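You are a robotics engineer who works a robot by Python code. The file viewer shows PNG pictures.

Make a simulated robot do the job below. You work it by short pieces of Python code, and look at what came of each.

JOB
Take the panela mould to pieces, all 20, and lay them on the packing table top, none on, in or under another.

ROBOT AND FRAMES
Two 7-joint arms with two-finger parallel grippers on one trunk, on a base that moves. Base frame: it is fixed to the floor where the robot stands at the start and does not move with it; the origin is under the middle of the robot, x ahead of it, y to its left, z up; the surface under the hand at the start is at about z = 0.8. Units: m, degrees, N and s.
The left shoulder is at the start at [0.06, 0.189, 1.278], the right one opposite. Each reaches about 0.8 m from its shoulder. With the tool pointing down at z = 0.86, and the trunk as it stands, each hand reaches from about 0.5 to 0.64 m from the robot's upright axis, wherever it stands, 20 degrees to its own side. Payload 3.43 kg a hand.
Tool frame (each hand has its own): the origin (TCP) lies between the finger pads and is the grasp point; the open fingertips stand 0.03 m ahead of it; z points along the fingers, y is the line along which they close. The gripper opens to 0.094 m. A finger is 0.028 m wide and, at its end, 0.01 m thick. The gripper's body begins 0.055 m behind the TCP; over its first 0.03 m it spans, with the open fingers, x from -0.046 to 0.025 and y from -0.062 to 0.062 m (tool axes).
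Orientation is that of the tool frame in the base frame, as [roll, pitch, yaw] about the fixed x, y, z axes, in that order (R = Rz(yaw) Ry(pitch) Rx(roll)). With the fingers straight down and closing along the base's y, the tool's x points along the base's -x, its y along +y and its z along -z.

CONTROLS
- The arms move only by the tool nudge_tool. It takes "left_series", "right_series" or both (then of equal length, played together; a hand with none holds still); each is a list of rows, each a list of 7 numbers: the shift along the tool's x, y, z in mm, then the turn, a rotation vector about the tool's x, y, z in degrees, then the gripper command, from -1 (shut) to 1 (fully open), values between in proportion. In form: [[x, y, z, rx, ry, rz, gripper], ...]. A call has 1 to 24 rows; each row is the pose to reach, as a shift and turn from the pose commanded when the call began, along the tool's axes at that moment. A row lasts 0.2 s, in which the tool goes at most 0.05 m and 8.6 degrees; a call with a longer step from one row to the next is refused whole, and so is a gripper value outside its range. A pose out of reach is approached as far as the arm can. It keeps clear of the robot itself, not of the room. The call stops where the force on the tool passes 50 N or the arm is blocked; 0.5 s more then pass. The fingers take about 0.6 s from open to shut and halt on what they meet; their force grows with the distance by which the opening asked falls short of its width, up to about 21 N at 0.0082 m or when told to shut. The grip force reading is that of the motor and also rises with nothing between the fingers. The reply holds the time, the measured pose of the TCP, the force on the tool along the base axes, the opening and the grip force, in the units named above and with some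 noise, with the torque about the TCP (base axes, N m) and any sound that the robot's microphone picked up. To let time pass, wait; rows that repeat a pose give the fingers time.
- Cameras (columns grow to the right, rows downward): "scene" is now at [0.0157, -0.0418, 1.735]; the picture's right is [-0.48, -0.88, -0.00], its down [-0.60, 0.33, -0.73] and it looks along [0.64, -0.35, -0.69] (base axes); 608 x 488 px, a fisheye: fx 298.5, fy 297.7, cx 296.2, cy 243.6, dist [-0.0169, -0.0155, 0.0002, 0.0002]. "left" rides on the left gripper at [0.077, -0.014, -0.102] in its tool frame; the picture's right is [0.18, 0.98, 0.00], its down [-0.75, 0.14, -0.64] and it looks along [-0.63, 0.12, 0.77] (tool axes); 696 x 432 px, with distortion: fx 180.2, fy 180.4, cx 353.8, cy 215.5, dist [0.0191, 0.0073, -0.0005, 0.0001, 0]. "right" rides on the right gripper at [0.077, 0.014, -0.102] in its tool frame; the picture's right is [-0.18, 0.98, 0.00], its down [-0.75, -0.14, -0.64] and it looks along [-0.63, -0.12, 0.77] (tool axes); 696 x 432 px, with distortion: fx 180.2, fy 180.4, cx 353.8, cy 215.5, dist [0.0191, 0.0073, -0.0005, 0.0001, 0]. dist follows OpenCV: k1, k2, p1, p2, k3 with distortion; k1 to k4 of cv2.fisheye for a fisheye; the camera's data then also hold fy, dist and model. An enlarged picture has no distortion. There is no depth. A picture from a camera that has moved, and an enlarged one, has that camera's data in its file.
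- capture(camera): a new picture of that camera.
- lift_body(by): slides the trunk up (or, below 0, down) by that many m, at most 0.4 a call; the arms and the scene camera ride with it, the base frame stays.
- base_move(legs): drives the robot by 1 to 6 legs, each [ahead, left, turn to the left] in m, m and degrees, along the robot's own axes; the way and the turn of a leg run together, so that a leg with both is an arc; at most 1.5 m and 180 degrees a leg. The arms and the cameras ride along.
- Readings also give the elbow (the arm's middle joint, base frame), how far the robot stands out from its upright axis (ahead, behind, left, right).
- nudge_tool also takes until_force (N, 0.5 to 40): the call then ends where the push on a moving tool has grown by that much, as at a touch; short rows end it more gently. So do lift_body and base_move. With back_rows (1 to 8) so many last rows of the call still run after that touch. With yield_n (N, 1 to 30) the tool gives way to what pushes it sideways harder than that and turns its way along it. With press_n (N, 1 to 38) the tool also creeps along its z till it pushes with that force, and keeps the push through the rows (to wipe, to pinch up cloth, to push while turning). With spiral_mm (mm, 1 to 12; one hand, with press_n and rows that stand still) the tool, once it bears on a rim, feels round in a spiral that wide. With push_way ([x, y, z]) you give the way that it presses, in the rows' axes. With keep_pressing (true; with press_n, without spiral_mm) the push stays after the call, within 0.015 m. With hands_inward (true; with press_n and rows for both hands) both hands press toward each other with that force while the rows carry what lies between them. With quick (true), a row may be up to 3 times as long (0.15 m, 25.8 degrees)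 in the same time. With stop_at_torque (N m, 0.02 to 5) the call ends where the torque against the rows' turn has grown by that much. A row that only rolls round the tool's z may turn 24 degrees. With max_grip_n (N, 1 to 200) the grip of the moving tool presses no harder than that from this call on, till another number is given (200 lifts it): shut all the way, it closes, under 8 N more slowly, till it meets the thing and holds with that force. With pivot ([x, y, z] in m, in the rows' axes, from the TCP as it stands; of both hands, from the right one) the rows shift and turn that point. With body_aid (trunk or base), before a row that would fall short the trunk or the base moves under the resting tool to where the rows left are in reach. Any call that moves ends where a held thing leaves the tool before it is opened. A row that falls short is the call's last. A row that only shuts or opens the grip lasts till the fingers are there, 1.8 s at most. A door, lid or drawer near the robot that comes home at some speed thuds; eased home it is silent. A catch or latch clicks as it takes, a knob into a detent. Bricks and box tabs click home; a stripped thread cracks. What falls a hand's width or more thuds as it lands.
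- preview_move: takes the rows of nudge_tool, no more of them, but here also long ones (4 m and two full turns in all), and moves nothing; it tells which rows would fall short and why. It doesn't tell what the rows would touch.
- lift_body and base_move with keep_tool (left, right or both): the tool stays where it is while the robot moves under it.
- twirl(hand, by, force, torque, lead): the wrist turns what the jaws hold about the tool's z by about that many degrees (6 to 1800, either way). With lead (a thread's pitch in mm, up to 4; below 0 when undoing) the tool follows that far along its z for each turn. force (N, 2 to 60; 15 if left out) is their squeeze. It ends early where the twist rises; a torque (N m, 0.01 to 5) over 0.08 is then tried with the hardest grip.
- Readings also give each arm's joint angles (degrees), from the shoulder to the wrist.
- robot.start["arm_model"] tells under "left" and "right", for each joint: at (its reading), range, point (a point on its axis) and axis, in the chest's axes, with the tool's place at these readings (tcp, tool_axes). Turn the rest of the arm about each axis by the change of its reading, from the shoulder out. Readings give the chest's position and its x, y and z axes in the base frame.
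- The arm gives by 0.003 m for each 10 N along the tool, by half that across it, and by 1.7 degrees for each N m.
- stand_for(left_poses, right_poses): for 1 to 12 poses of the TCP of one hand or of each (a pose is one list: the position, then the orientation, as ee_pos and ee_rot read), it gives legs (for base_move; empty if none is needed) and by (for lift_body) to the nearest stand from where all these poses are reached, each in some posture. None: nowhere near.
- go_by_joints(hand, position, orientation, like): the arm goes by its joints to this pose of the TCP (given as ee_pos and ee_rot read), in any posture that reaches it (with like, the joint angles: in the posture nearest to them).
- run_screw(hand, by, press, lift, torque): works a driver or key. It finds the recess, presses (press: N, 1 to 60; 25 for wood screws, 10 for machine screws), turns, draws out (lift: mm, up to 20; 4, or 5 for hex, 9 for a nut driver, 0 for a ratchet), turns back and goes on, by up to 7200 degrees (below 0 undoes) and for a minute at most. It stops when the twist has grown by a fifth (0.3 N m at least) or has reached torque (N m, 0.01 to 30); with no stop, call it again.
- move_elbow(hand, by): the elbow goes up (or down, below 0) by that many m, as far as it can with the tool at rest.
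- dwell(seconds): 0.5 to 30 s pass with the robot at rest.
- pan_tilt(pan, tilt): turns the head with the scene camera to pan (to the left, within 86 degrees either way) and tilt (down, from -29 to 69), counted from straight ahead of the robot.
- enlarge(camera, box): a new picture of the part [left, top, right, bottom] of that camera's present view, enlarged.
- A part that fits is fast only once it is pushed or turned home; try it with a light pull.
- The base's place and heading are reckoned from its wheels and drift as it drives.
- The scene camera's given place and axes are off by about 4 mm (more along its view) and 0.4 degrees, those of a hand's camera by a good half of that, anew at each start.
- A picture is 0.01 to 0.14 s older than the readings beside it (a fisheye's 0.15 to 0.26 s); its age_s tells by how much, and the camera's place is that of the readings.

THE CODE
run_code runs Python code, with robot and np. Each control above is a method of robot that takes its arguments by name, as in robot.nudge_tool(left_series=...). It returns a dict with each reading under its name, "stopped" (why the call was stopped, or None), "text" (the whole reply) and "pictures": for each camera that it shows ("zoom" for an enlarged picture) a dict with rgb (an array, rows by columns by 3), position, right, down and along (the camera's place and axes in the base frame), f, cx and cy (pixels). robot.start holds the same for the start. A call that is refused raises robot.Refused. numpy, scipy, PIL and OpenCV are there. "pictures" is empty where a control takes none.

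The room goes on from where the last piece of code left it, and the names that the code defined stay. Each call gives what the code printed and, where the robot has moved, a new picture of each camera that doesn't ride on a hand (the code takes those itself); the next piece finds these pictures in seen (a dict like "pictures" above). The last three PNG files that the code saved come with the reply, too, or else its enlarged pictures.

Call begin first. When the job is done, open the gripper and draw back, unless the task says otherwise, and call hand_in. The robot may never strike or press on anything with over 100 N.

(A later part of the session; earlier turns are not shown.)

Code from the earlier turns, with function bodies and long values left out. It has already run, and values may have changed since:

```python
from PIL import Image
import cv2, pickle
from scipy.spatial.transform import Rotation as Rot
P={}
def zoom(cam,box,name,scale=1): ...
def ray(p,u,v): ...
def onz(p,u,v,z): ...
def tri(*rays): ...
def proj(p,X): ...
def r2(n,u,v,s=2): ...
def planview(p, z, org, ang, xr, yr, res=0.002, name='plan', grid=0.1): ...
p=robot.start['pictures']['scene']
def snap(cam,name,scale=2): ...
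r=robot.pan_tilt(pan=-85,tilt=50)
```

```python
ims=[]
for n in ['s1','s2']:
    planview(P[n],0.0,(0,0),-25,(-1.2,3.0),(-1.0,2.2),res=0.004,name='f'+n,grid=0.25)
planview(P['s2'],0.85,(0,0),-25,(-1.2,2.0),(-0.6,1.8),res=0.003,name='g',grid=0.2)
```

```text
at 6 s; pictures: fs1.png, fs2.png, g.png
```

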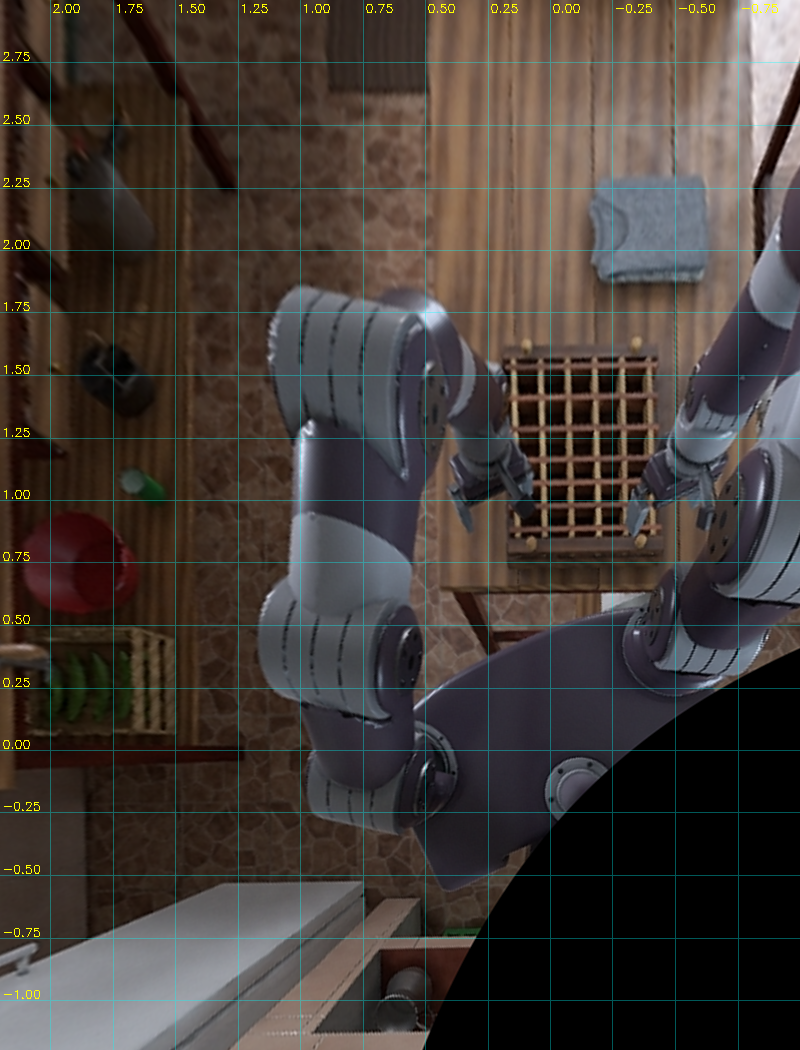

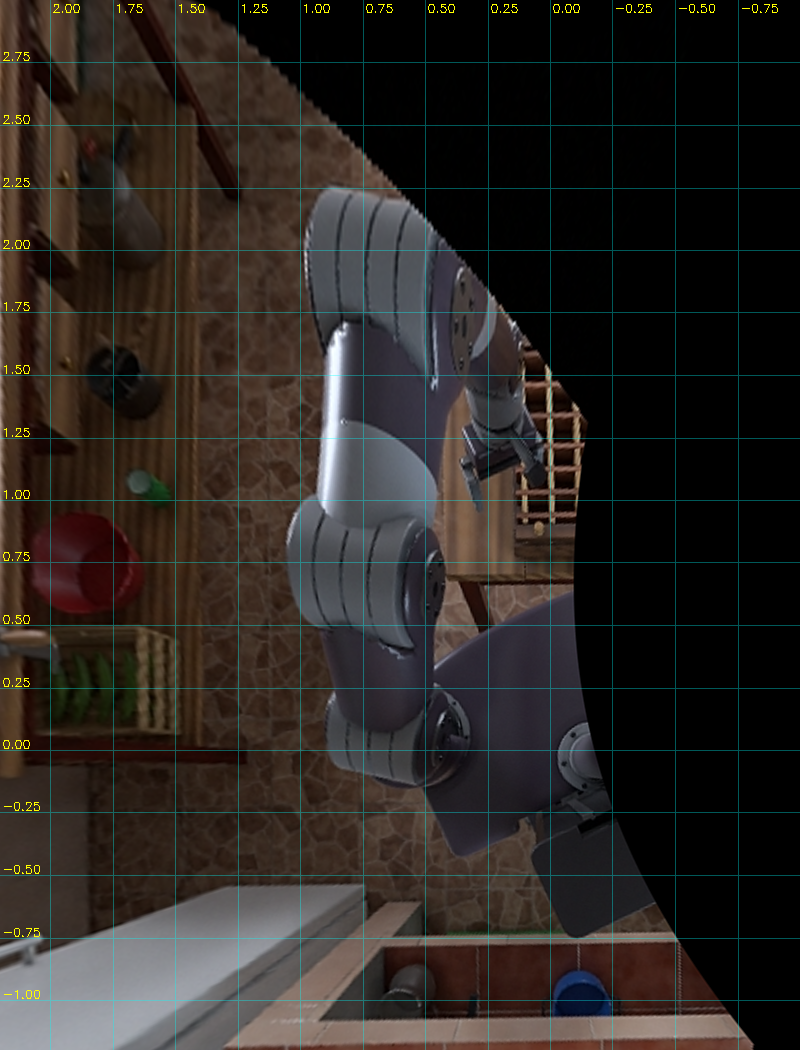

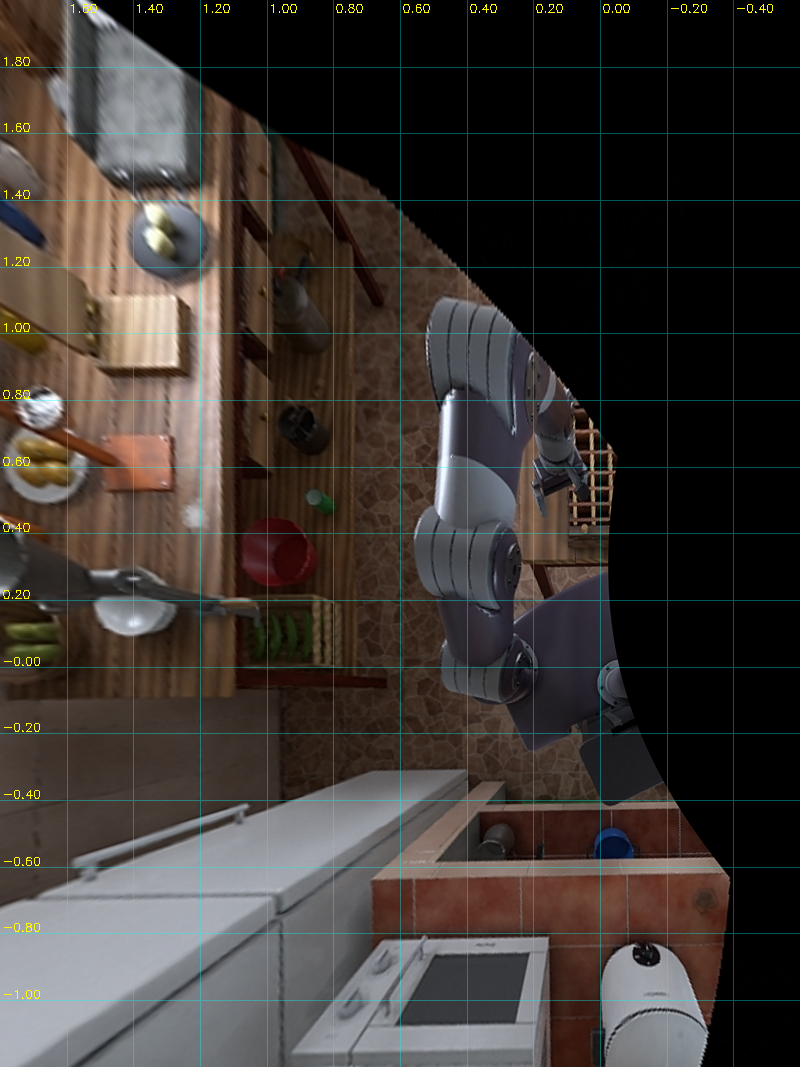

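```python
S={'r':r}
GR={'left':1.0,'right':1.0}
def upd(r):
    if 'left_ee_pos' in r: S['r']=r
    return r
def pose(h):
    r=S['r']; return np.array(r[h+'_ee_pos'],float),Rot.from_euler('xyz',r[h+'_ee_rot'],degrees=True)
def brief(h='left',r=None):
    r=r or S['r']
    print(h,'pos',r[h+'_ee_pos'],'rot',r[h+'_ee_rot'],'F',r[h+'_ft_force'],'M',r[h+'_moment'],'w',r[h+'_grip_width'],'g',r[h+'_grasp_force'],'stop',r['stopped'])
    std=('time:','left_','right_','trunk travel','robot x','stands out','chest ','head pan')
    ex=[l for l in r['text'].split('\n') if not l.startswith(std)]
    if ex: print('   TEXT:',' | '.join(ex))
def g_of(w): return float(np.clip(w/0.094*2-1,-1,1))
def Rdown(yaw,tx=0,ty=0):
    # fingers down; yaw=0: closing along base y, camera behind (-x). tx,ty: tilts about the tool's x, y
    return Rot.from_euler('z',yaw,degrees=True)*Rot.from_euler('xyz',[180,0,180],degrees=True)*Rot.from_euler('xy',[tx,ty],degrees=True)
def interp(p0,R0,wps,step,astep):
    out=[]
    for p1,R1 in wps:
        rv=(R0.inv()*R1).as_rotvec()
        n=int(max(1,np.ceil(np.linalg.norm(p1-p0)/step),np.ceil(np.degrees(np.linalg.norm(rv))/astep)))
        for i in range(1,n+1): out.append((p0+(p1-p0)*i/n,R0*Rot.from_rotvec(rv*i/n)))
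        p0,R0=p1,R1
    return out
def rel(p0,R0,pts,g):
    return [[*map(float,R0.inv().apply(p-p0)*1000),*map(float,(R0.inv()*R).as_rotvec(degrees=True)),float(g)] for p,R in pts]
def path(h,wps,w=None,step=0.03,astep=6,hold=0,check=True,**kw):
    if w is not None: GR[h]=g_of(w)
    p0,R0=pose(h)
    wps=[(np.array(p,float),R) for p,R in wps]
    pts=interp(p0,R0,wps,step,astep); pts+= [pts[-1]]*hold
    while pts:
        ch,pts=pts[:24],pts[24:]
        rows=rel(p0,R0,ch,GR[h])
        if check:
            pv=robot.preview_move(**{h+'_series':rows}); S['pv']=pv
            if not pv_ok(pv): raise RuntimeError('preview: '+pv['text'])
        r=upd(robot.nudge_tool(**{h+'_series':rows},**kw))
        if r['stopped']: brief(h); return r
        p0,R0=ch[-1]
    return r
def move(h,p=None,R=None,**kw):
    p0,R0=pose(h)
    return path(h,[(p0 if p is None else p,R0 if R is None else R)],**kw)
def preview(h,wps):
    p0,R0=pose(h)
    return robot.preview_move(**{h+'_series':rel(p0,R0,[(np.array(p,float),R) for p,R in wps],GR[h])})
pv=preview('left',[([0.40,-0.02,1.05],Rdown(-25))]); print(pv)
pv=preview('left',[([0.70,-0.3,1.05],Rdown(-25))]); print(pv)
pv=preview('right',[([0.15,-0.50,1.1],Rdown(-60))]); print(pv)
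```

```text
{'stopped': None, 'text': 'every row is in reach', 'every row is in reach': '', 'pictures': {}}
{'stopped': None, 'text': 'left hand would fall short: row 1 (row 1: joint 6 at its end (1 is at the shoulder); short by 0.252 m and 18.0 degrees; no clear posture reaches the last pose from here; it does with the base 0.212 m ahead and -0.212 to the left; with body_aid the robot looks for a place from which the rows are in reach)', 'left hand would fall short': 'row 1 (row 1: joint 6 at its end (1 is at the shoulder); short by 0.252 m and 18.0 degrees; no clear posture reaches the last pose from here; it does with the base 0.212 m ahead and -0.212 to the left; with body_aid the robot looks for a place from which the rows are in reach)', 'pictures': {}}
{'stopped': None, 'text': 'every row is in reach', 'every row is in reach': '', 'pictures': {}}
at 6 s; pictures: scene
```

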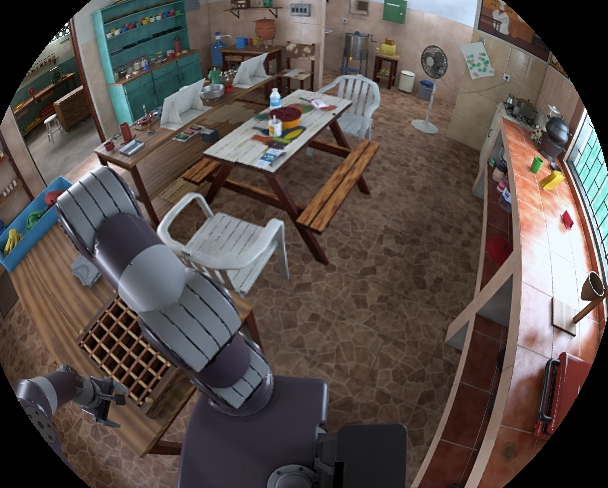

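```python
def pv_ok(pv): return pv['text'].startswith('every row is in reach')
move('right',[0.25,-0.36,1.09],Rdown(-20)); brief('right')
move('left',[0.36,0.12,1.08],Rdown(0)); brief('left')
r=upd(robot.base_move(legs=[[0,0,-25]])); print(r['text'])
r=upd(robot.pan_tilt(pan=0,tilt=55))
snap('scene','s1'); snap('left','l1')
```

```text
right pos [0.2496, -0.3589, 1.0908] rot [-179.9, 0.4, 160.3] F [0.5, -0.2, -0.1] M [0.03, -0.03, 0.01] w 0.0941 g 0.0 stop None
   TEXT: right joints allow a turn about the tool's z of: [190.0, -150.0]
left pos [0.3591, 0.1209, 1.0783] rot [180.0, -0.2, 180.0] F [-0.6, -1.0, 0.2] M [-0.01, -0.04, -0.01] w 0.094 g 0.1 stop None
   TEXT: left joints allow a turn about the tool's z of: [180.0, -160.0]
time: 12.2
left_ee_pos: [0.3766, -0.0422, 1.0776]
left_ee_rot: [179.9, -0.1, 154.9]
left_ft_force: [0.1, -0.9, -0.2]
left_moment: [0.02, 0.02, 0.02]
left_grip_width: 0.094
left_grasp_force: 0.1
left_joint angles: [-12.6, 16.0, 26.6, 116.4, -0.1, 21.1, 12.7]
left_elbow: [0.2749, 0.0358, 1.5234]
right_ee_pos: [0.0751, -0.4296, 1.0912]
right_ee_rot: [-180.0, 0.2, 135.2]
right_ft_force: [0.6, 0.0, -0.1]
right_moment: [-0.03, 0.02, 0.03]
right_grip_width: 0.0941
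right_grasp_force: 0.1
right_joint angles: [41.8, 3.2, 33.9, 124.4, 0.2, 18.1, -22.3]
right_elbow: [0.0246, -0.3209, 1.5402]
trunk travel left (down, up): [-0.85, 0.14]
robot x, y, heading: [0.0004, -0.0005, -25.1]
stands out: [0.407, 0.262, 0.266, 0.422]
chest position: [0.0008, -0.0027, 1.2772]
chest axes: [[0.9062, -0.4229, -0.0007], [0.4229, 0.9062, 0.0011], [0.0002, -0.0013, 1.0]]
head pan, tilt: [-85.0, 50.0]
at 14 s; pictures: scene, s1.png, l1.png
```

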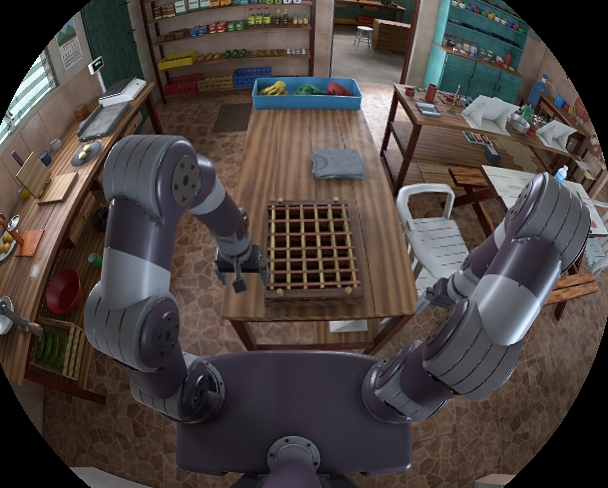

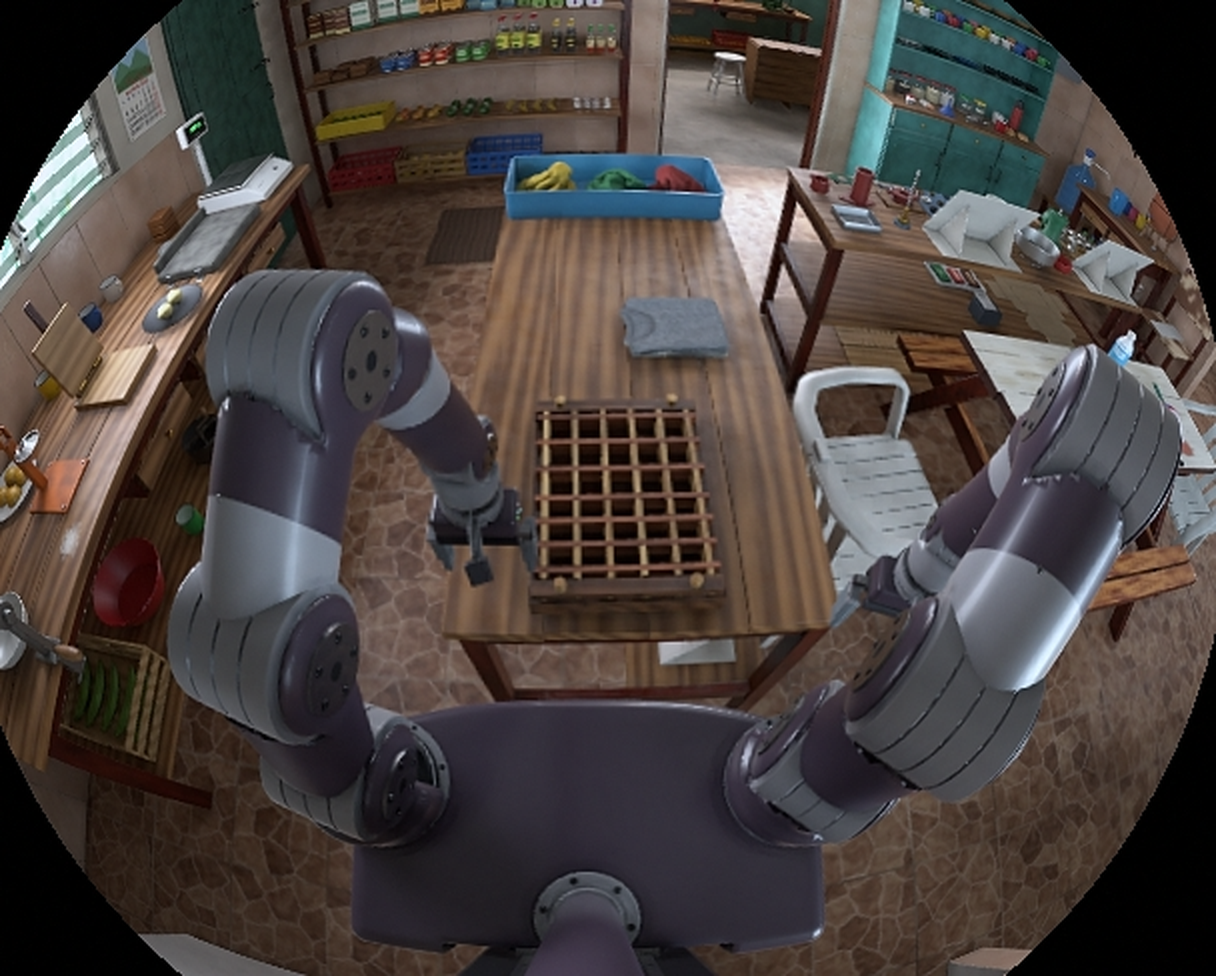

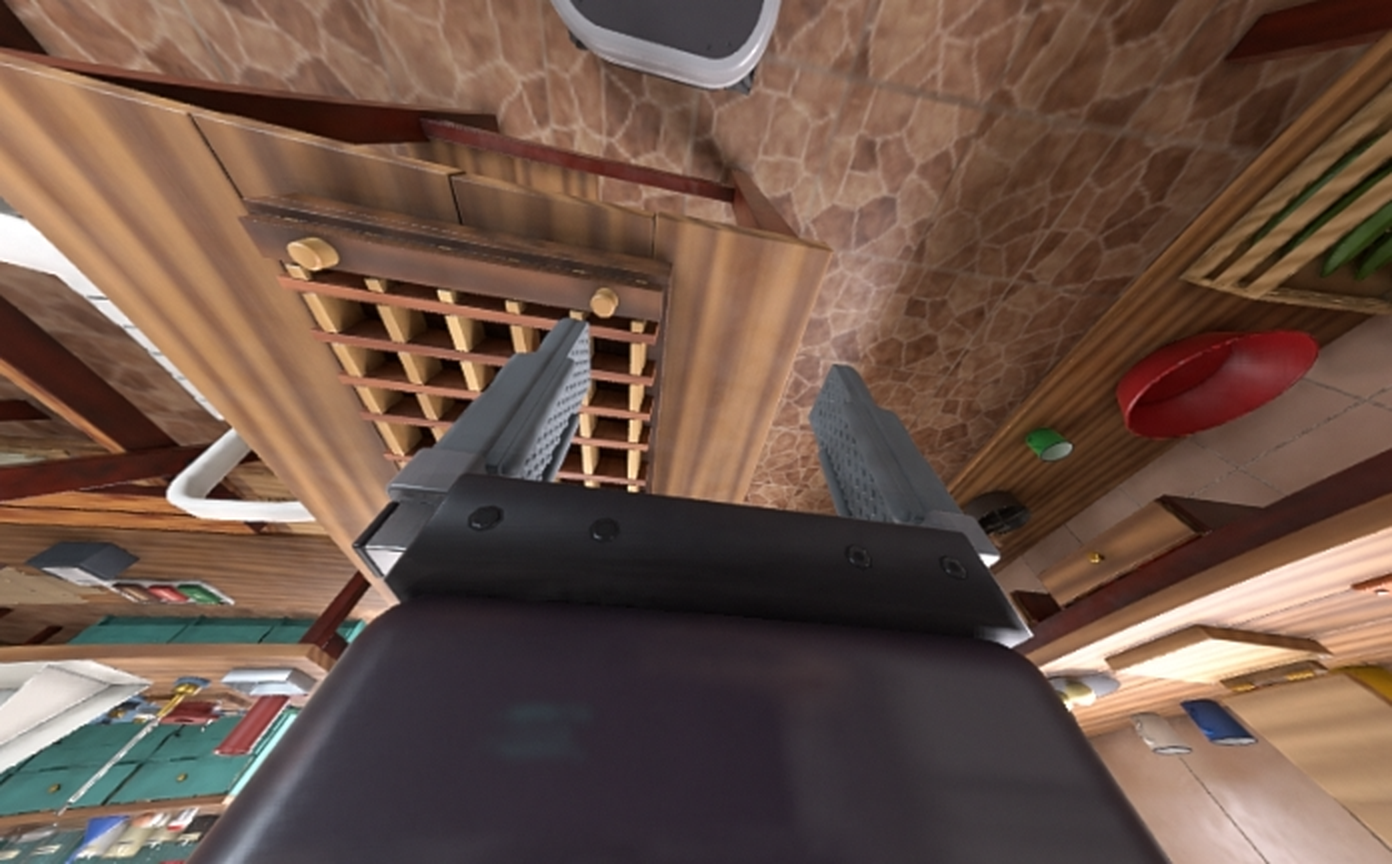

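```python
TA=-25.0
def uv(u,v,z): return Rot.from_euler('z',TA,degrees=True).apply([u,v,z])
def touv(p): return Rot.from_euler('z',-TA,degrees=True).apply(p)
zoom('scene',[255,190,375,310],'sc0',2)
for i,(u,v,z,ty) in enumerate([(0.42,0.17,1.0,-25),(0.47,-0.04,1.02,-25),(0.42,-0.17,1.0,-25)]):
    move('left',uv(u,v,z),Rdown(TA,0,ty),hold=2); brief()
    snap('left','v%d'%i)
```

```text
sc0 (608, 608, 3) {'position': array([ 0.0125, -0.0072,  1.7189]), 'right': array([-0.4243, -0.9055, -0.0007]), 'down': array([-0.7429,  0.3485, -0.5716]), 'along': array([ 0.5178, -0.242 , -0.8205]), 'f': 1448.3, 'cx': 206.4, 'cy': 270.3, 'age_s': 0.196}
left pos [0.4528, -0.0221, 1.0019] rot [-179.8, 24.6, 155.0] F [0.2, 1.1, 0.3] M [0.02, -0.01, -0.03] w 0.094 g 0.1 stop None
   TEXT: left joints allow a turn about the tool's z of: [340.0, -110.0]
left pos [0.4099, -0.2354, 1.0205] rot [179.8, 24.9, 155.0] F [0.5, 0.3, 0.2] M [0.02, 0.02, 0.01] w 0.094 g 0.1 stop None
   TEXT: left joints allow a turn about the tool's z of: [300.0, -110.0]
left pos [0.3063, -0.3317, 0.9992] rot [-180.0, 24.8, 154.7] F [-0.5, 0.4, -0.1] M [0.01, 0.02, -0.02] w 0.094 g 0.1 stop None
   TEXT: left joints allow a turn about the tool's z of: [280.0, -90.0]
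at 21 s; pictures: scene, v0.png, v1.png, v2.png
```

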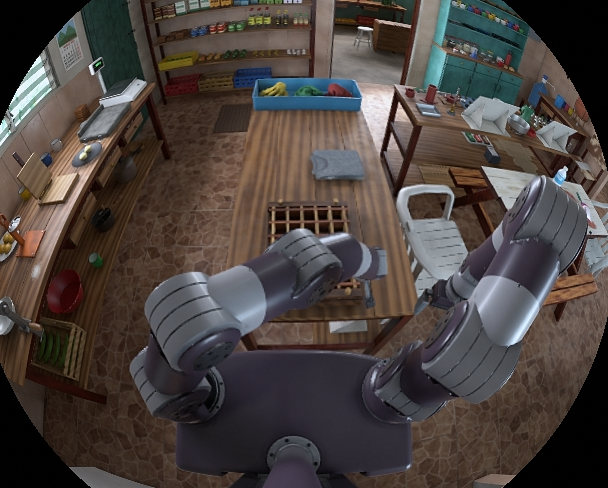

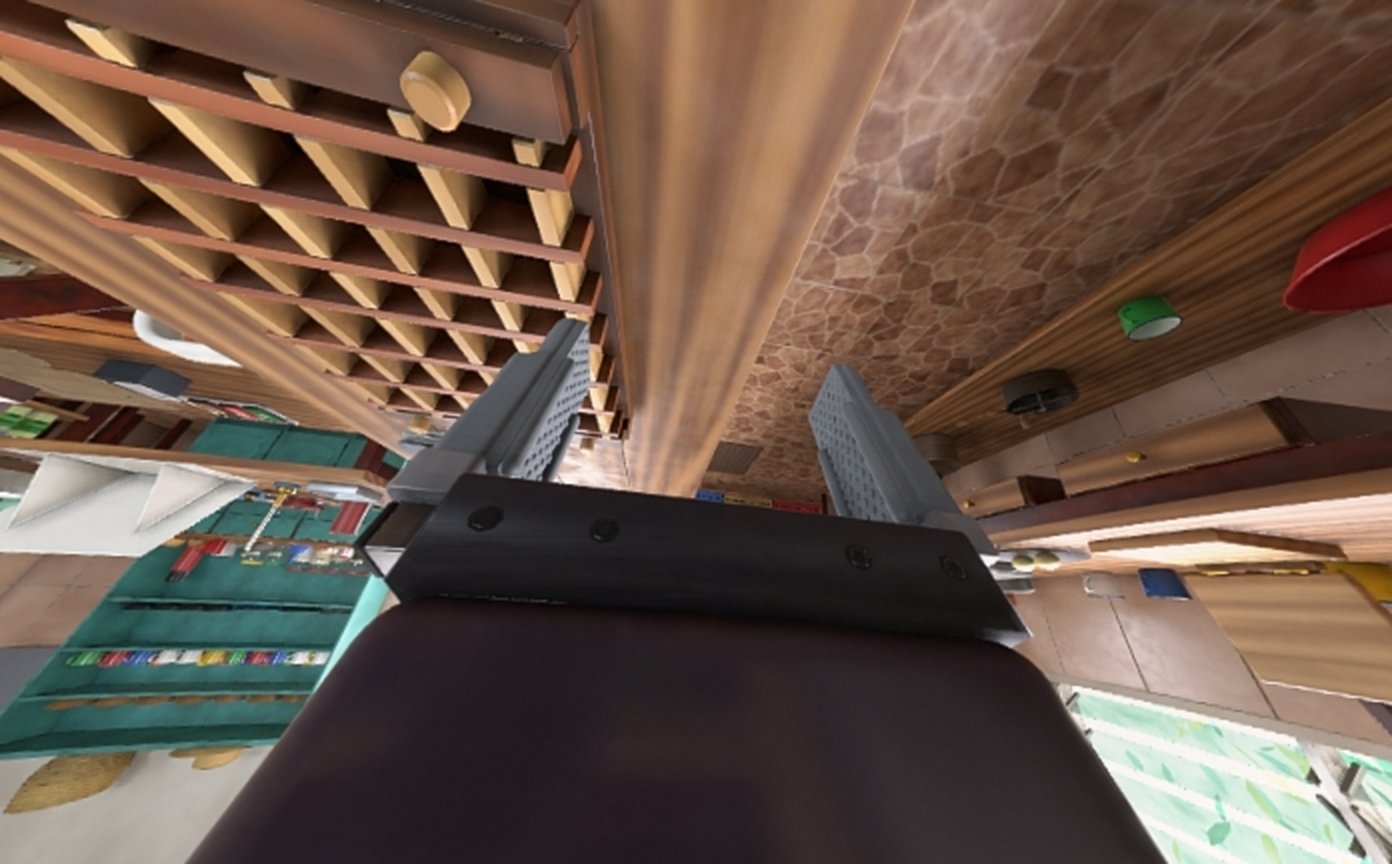

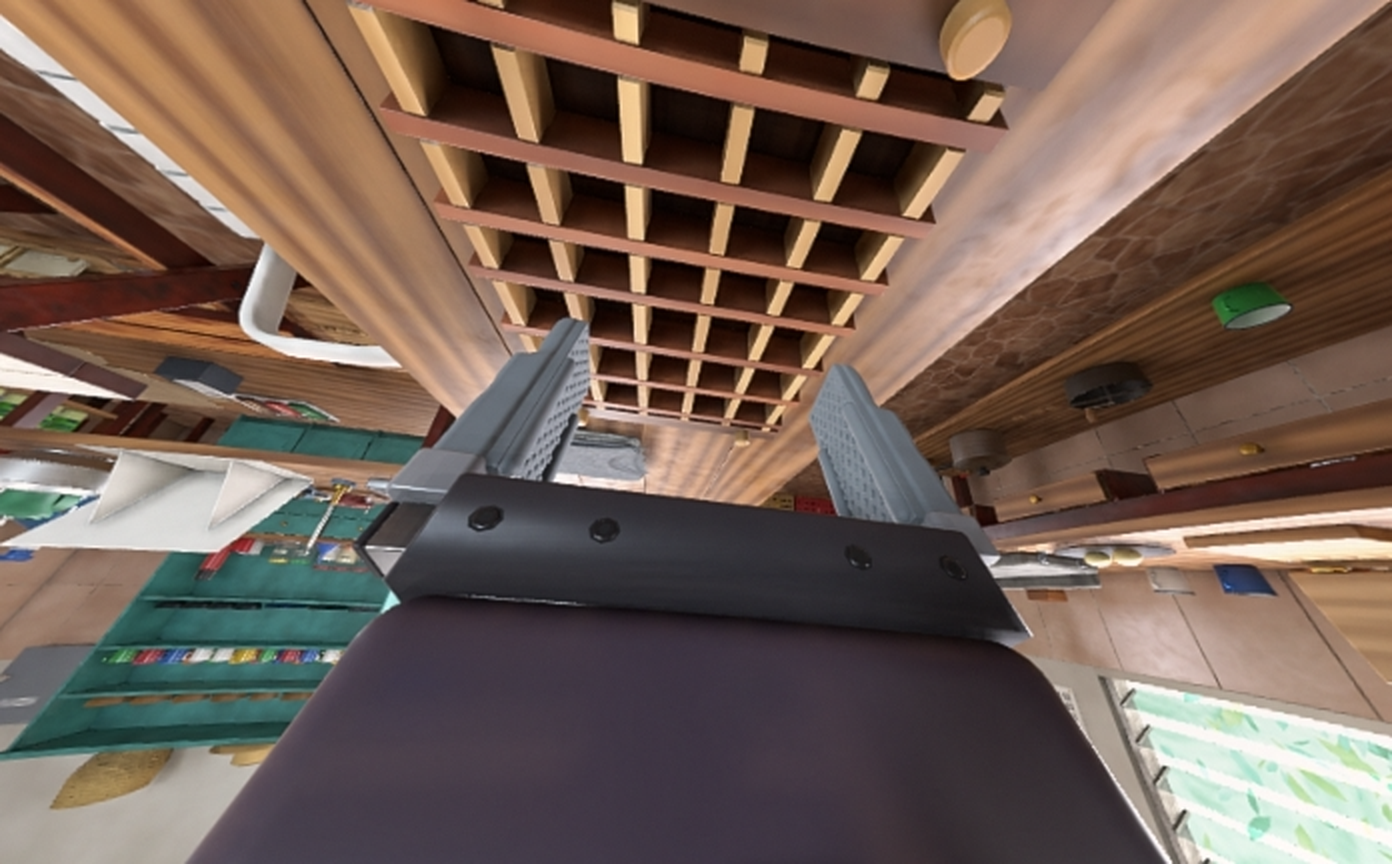

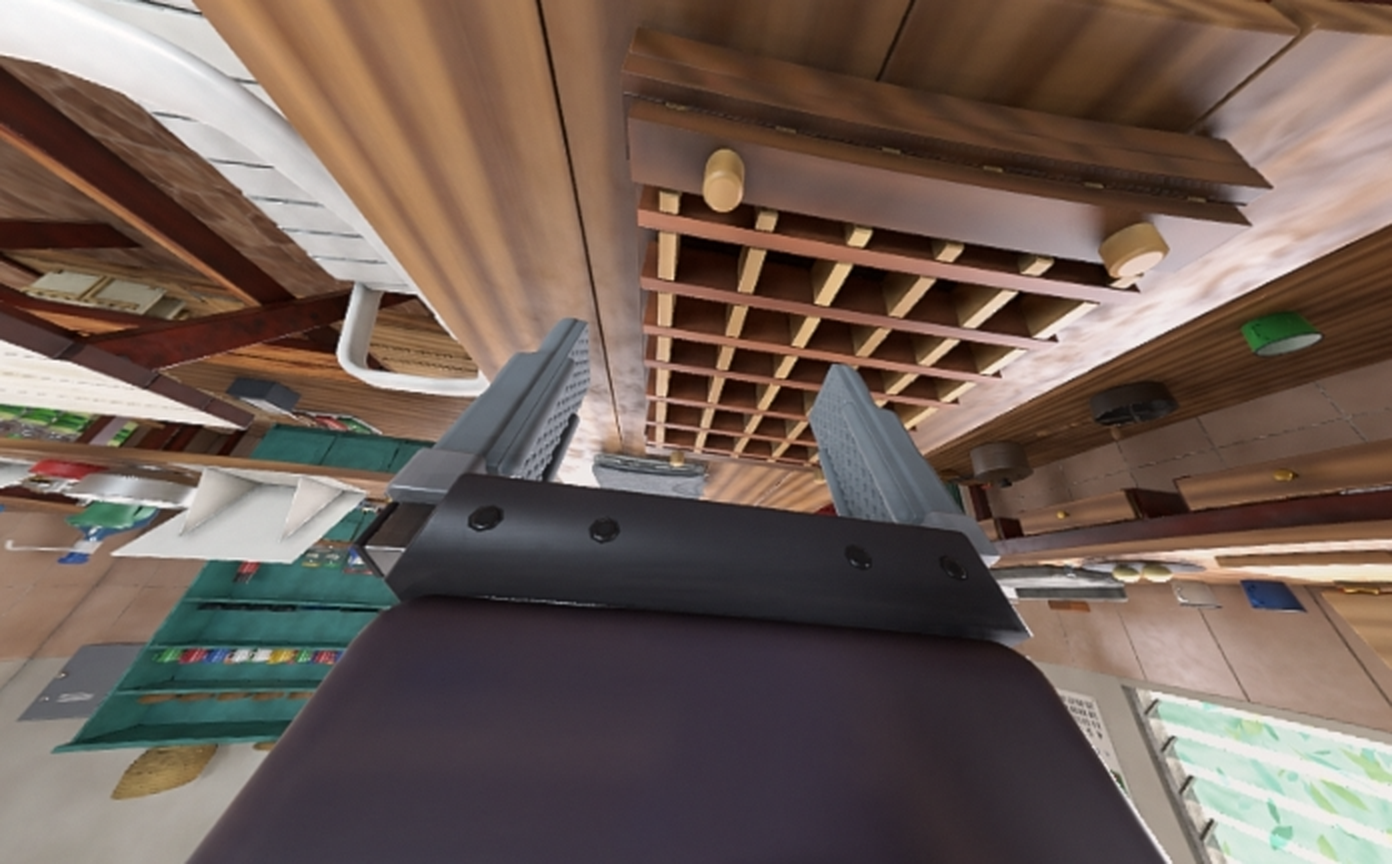

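```python
def T(name,*obs):
    x,e=tri(*[r2(*o) for o in obs]); print(name,touv(x),e); return x
T('pegL top',('v0',428,97),('v1',977,45),('v2',1139,261),('l1',604,303))
T('pegR top',('v2',721,192),('l1',305,255))
T('c0 left far corner',('v0',568,191),('v1',990,152),('l1',657,346))
T('c1 left far corner',('v0',583,264),('v1',924,238),('l1',653,385))
T('c0 right far corner',('v2',638,227),('l1',281,286))
T('c1 right far corner',('v2',641,289),('v1',391,132),('l1',313,336))
T('bar left far',('v0',563,144),('v2',1177,281),('l1',661,322))
T('bar left near',('v0',551,69),('v2',1251,226),('l1',663,292))
T('board left bottom',('v2',1225,140),('l1',668,264))
T('batten left top',('v2',1273,188),('l1',671,276))
T('table seam',('v2',1299,31),('l1',656,217))
Image.open('sc0.png').save('o.png')
zoom('left',[300,0,450,110],'z1',2)
```

```text
pegL top [0.4091 0.041  0.881 ] [0.2, 1.1, 0.6, 0.4]
pegR top [ 0.4155 -0.1762  0.8816] [0.4, 0.4]
c0 left far corner [0.4458 0.0864 0.8649] [1.0, 0.8, 1.8]
c1 left far corner [0.4915 0.0871 0.8651] [0.1, 0.3, 0.3]
c0 right far corner [ 0.4513 -0.2181  0.8695] [0.2, 0.2]
c1 right far corner [ 0.4966 -0.2166  0.8693] [0.1, 1.5, 1.4]
bar left far [0.4212 0.0889 0.8691] [1.1, 1.0, 0.2]
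bar left near [0.3957 0.0878 0.8639] [0.3, 1.0, 0.8]
board left bottom [0.3865 0.0864 0.8105] [1.8, 1.8]
batten left top [0.3864 0.0921 0.8482] [0.5, 0.5]
table seam [0.3536 0.0705 0.7994] [0.0, 0.0]
z1 (434, 696, 3) {'position': array([ 0.1997, -0.2984,  1.0599]), 'right': array([ 0.2686,  0.9601, -0.0782]), 'down': array([ 0.4336, -0.048 ,  0.8998]), 'along': array([ 0.8602, -0.2756, -0.4292]), 'f': 758.0, 'cx': 260.7, 'cy': 870.6, 'age_s': 0.052}
at 21 s; pictures: o.png, z1.png
```

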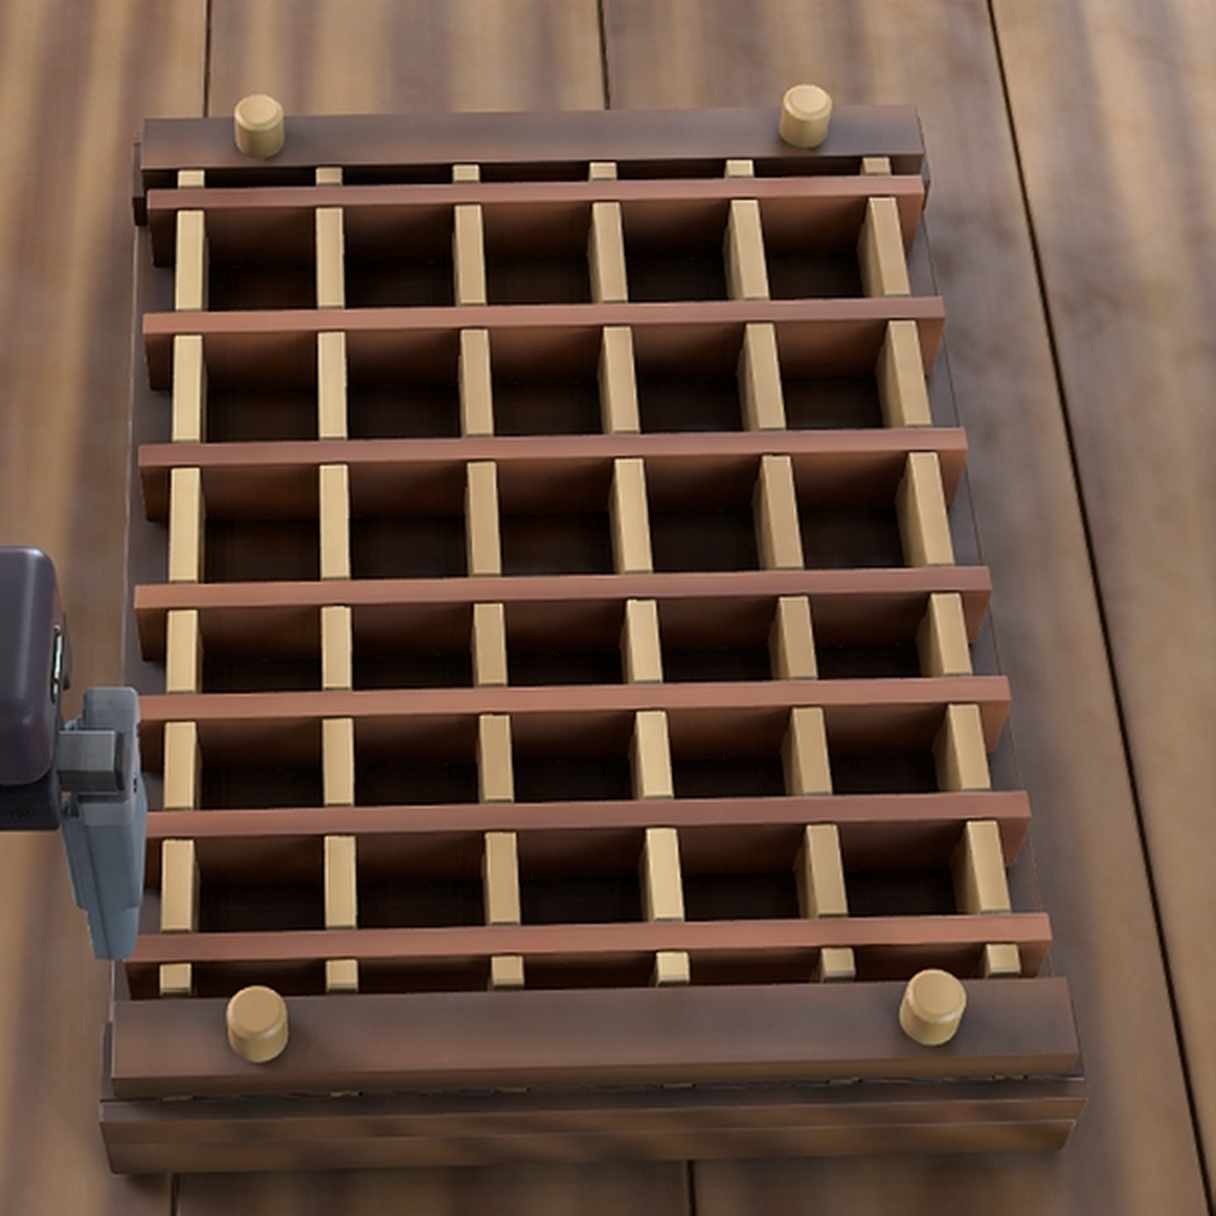

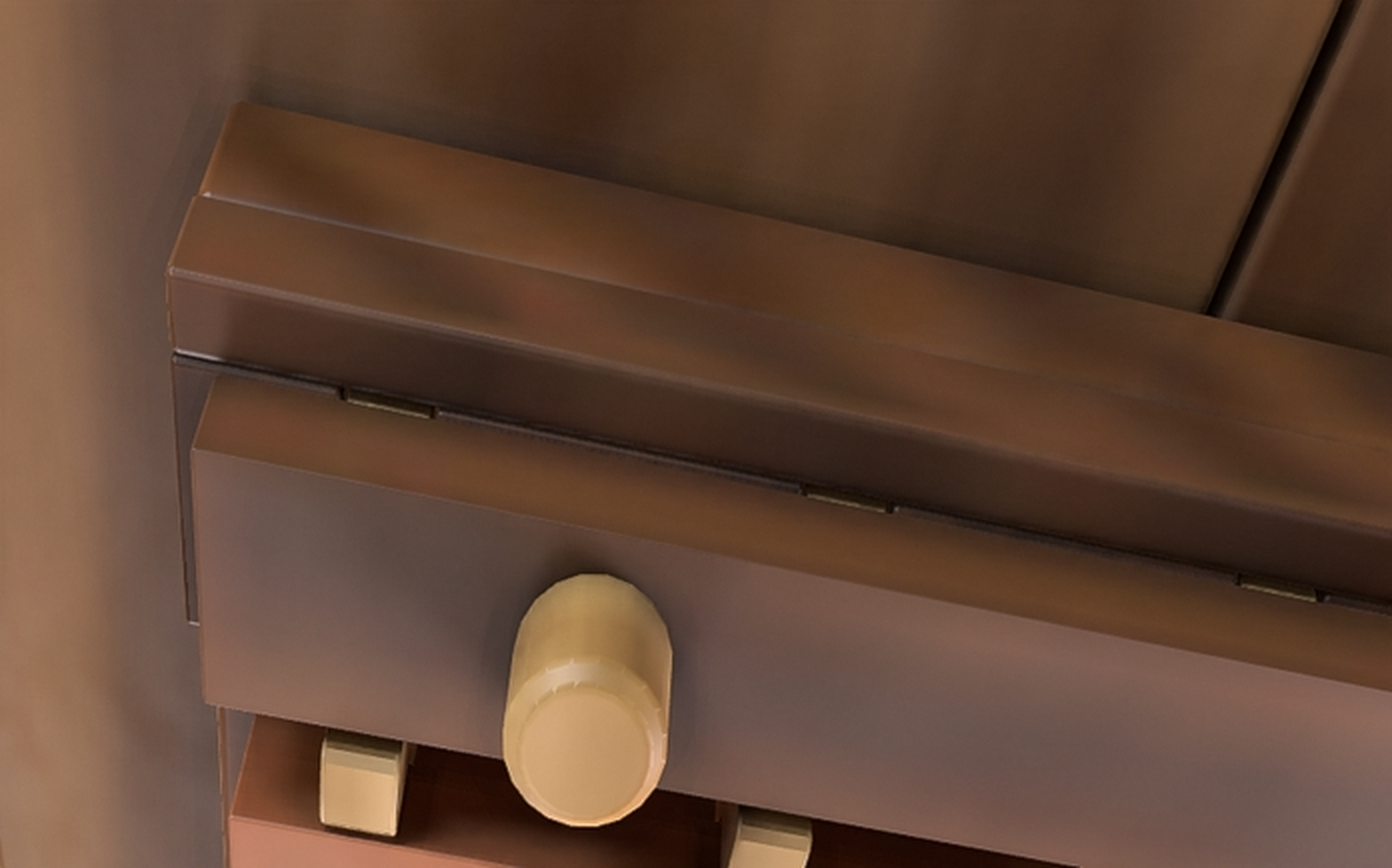

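```python
planview(P['sc0'],0.866,(0,0),TA,(0.36,0.84),(-0.26,0.13),res=0.0004,name='plan',grid=0.05)
planview(P['s1'],0.80,(0,0),TA,(0.25,1.8),(-0.6,0.4),res=0.00125,name='plan2',grid=0.1)
def Z(name,n,u,v,z,s=2):
    o,d=r2(n,u,v,s); x=o+d*(z-o[2])/d[2]; print(name,touv(x)); return touv(x)
for nm,(u,v) in dict(pnl=(257,1009),pnr=(933,992),pfl=(259,110),pfr=(806,101)).items(): Z(nm,'sc0',u,v,0.881)
for nm,(u,v) in dict(c0l=(125,939),c0ln=(125,962),c0r=(1046,912),c6l=(148,190),c6r=(922,176)).items(): Z(nm,'sc0',u,v,0.866)
for nm,(u,v) in dict(bl=(112,1174),br=(1060,1148)).items(): Z(nm,'sc0',u,v,0.80)
```

```text
pnl [0.4175 0.0481 0.881 ]
pnr [ 0.4229 -0.1667  0.881 ]
pfl [0.8049 0.0586 0.881 ]
pfr [ 0.8091 -0.1569  0.881 ]
c0l [0.4499 0.093  0.866 ]
c0ln [0.4415 0.0925 0.866 ]
c0r [ 0.4591 -0.2099  0.866 ]
c6l [0.7765 0.1019 0.866 ]
c6r [ 0.7831 -0.2022  0.866 ]
bl [0.3959 0.0998 0.8   ]
br [ 0.4045 -0.2195  0.8   ]
at 21 s; pictures: plan.png, plan2.png
```

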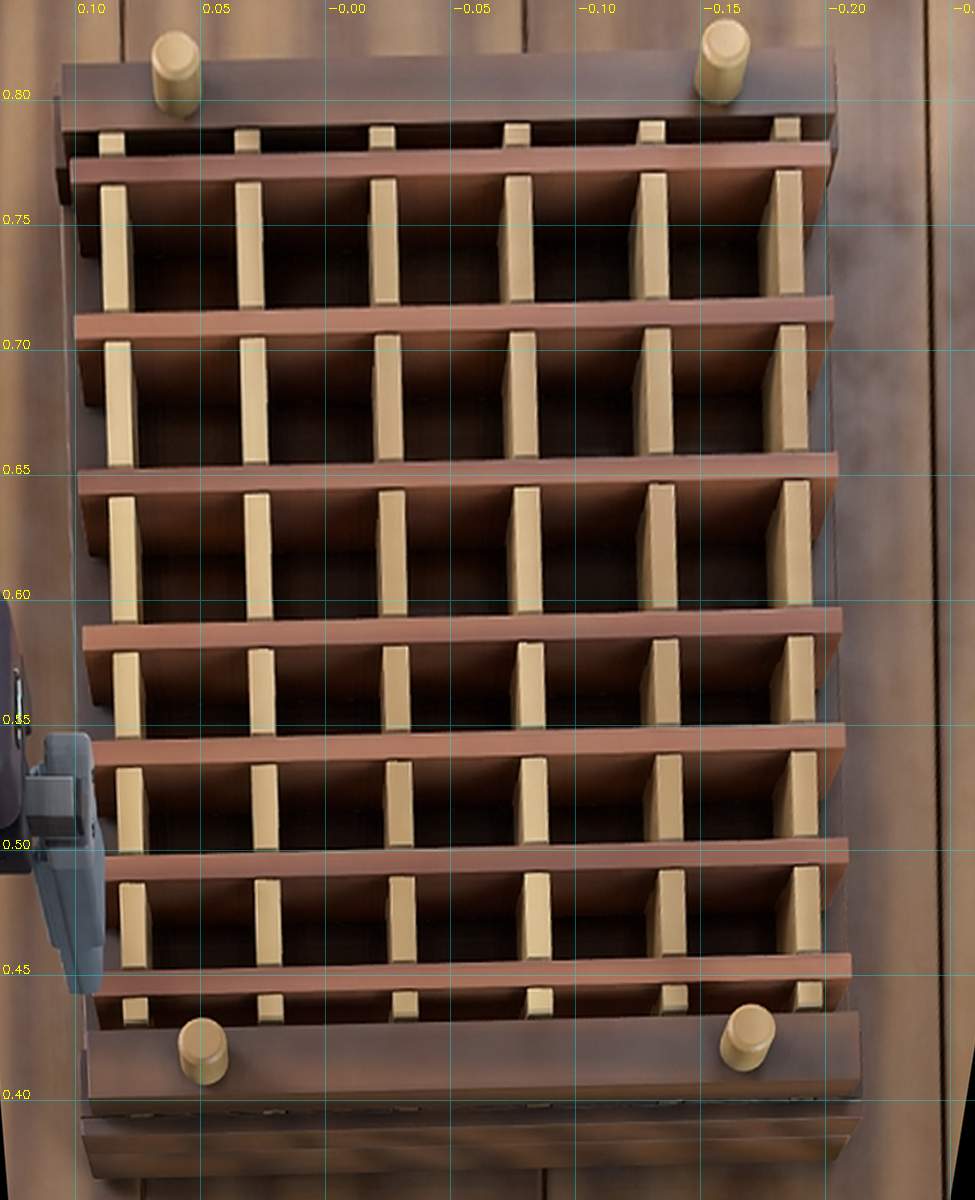

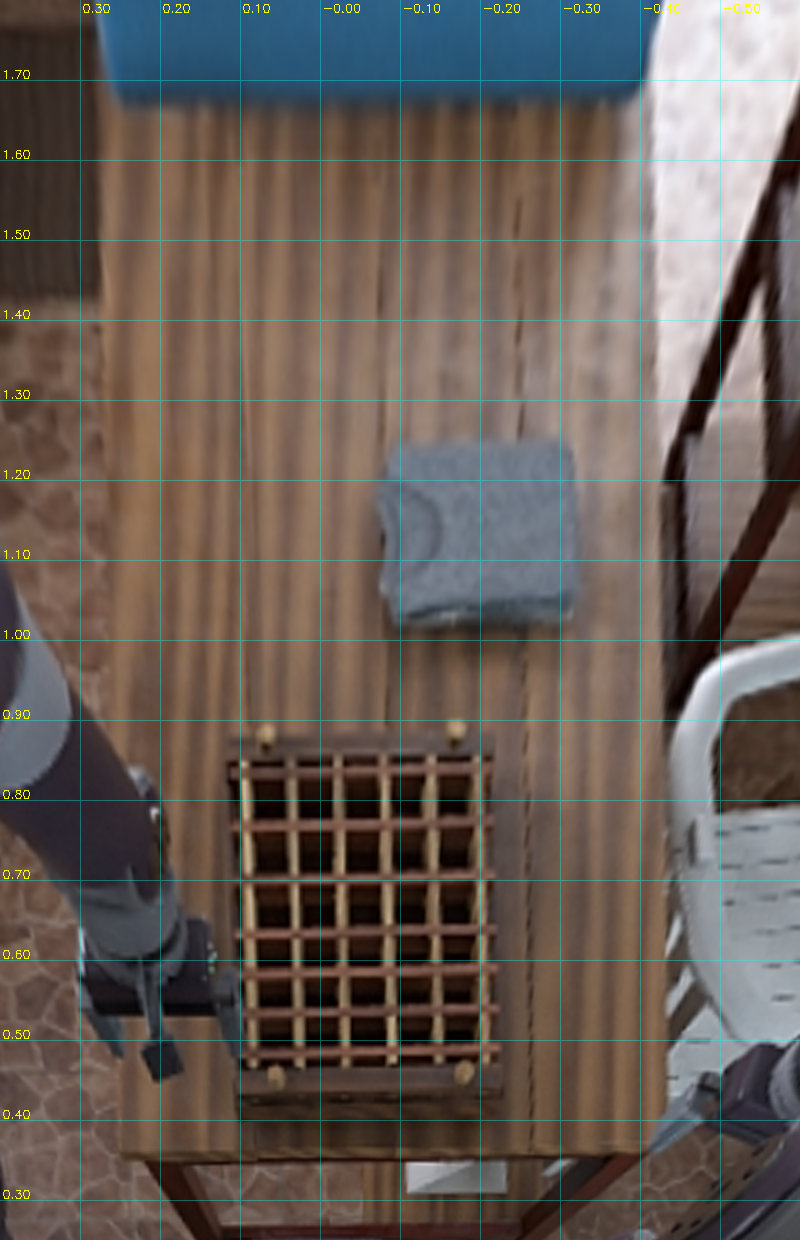

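```python
move('left',uv(0.40,0.15,1.05),Rdown(TA)); brief()
r=upd(robot.base_move(legs=[[0,-0.32,0],[0.05,0,0]])); print(r['text'])
r=upd(robot.pan_tilt(pan=15,tilt=55))
snap('left','l1')
```

```text
left pos [0.4259, -0.0332, 1.0488] rot [-179.8, 0.3, 155.2] F [-1.4, 0.5, -0.4] M [0.03, -0.01, 0.0] w 0.094 g 0.0 stop None
   TEXT: left joints allow a turn about the tool's z of: [170.0, -160.0]
time: 27.1
left_ee_pos: [0.3374, -0.3437, 1.0474]
left_ee_rot: [-179.9, 0.1, 155.4]
left_ft_force: [-0.9, 0.3, -0.6]
left_moment: [0.0, -0.02, 0.02]
left_grip_width: 0.094
left_grasp_force: 0.1
left_joint angles: [-6.3, 14.6, 46.3, 94.5, 0.3, 24.1, 6.1]
left_elbow: [0.2078, -0.2686, 1.4831]
right_ee_pos: [-0.0127, -0.742, 1.0901]
right_ee_rot: [-179.8, 0.2, 135.5]
right_ft_force: [-0.8, 0.6, -0.4]
right_moment: [0.02, -0.06, 0.05]
right_grip_width: 0.0941
right_grasp_force: 0.0
right_joint angles: [41.8, 2.2, 37.8, 122.1, 0.0, 17.5, -22.1]
right_elbow: [-0.0612, -0.6312, 1.5425]
trunk travel left (down, up): [-0.858, 0.132]
robot x, y, heading: [-0.0876, -0.314, -24.8]
stands out: [0.447, 0.244, 0.26, 0.421]
chest position: [-0.0866, -0.3148, 1.2856]
chest axes: [[0.9077, -0.4197, -0.0026], [0.4197, 0.9077, 0.0008], [0.002, -0.0018, 1.0]]
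head pan, tilt: [-0.1, 55.1]
at 28 s; pictures: scene, l1.png
```

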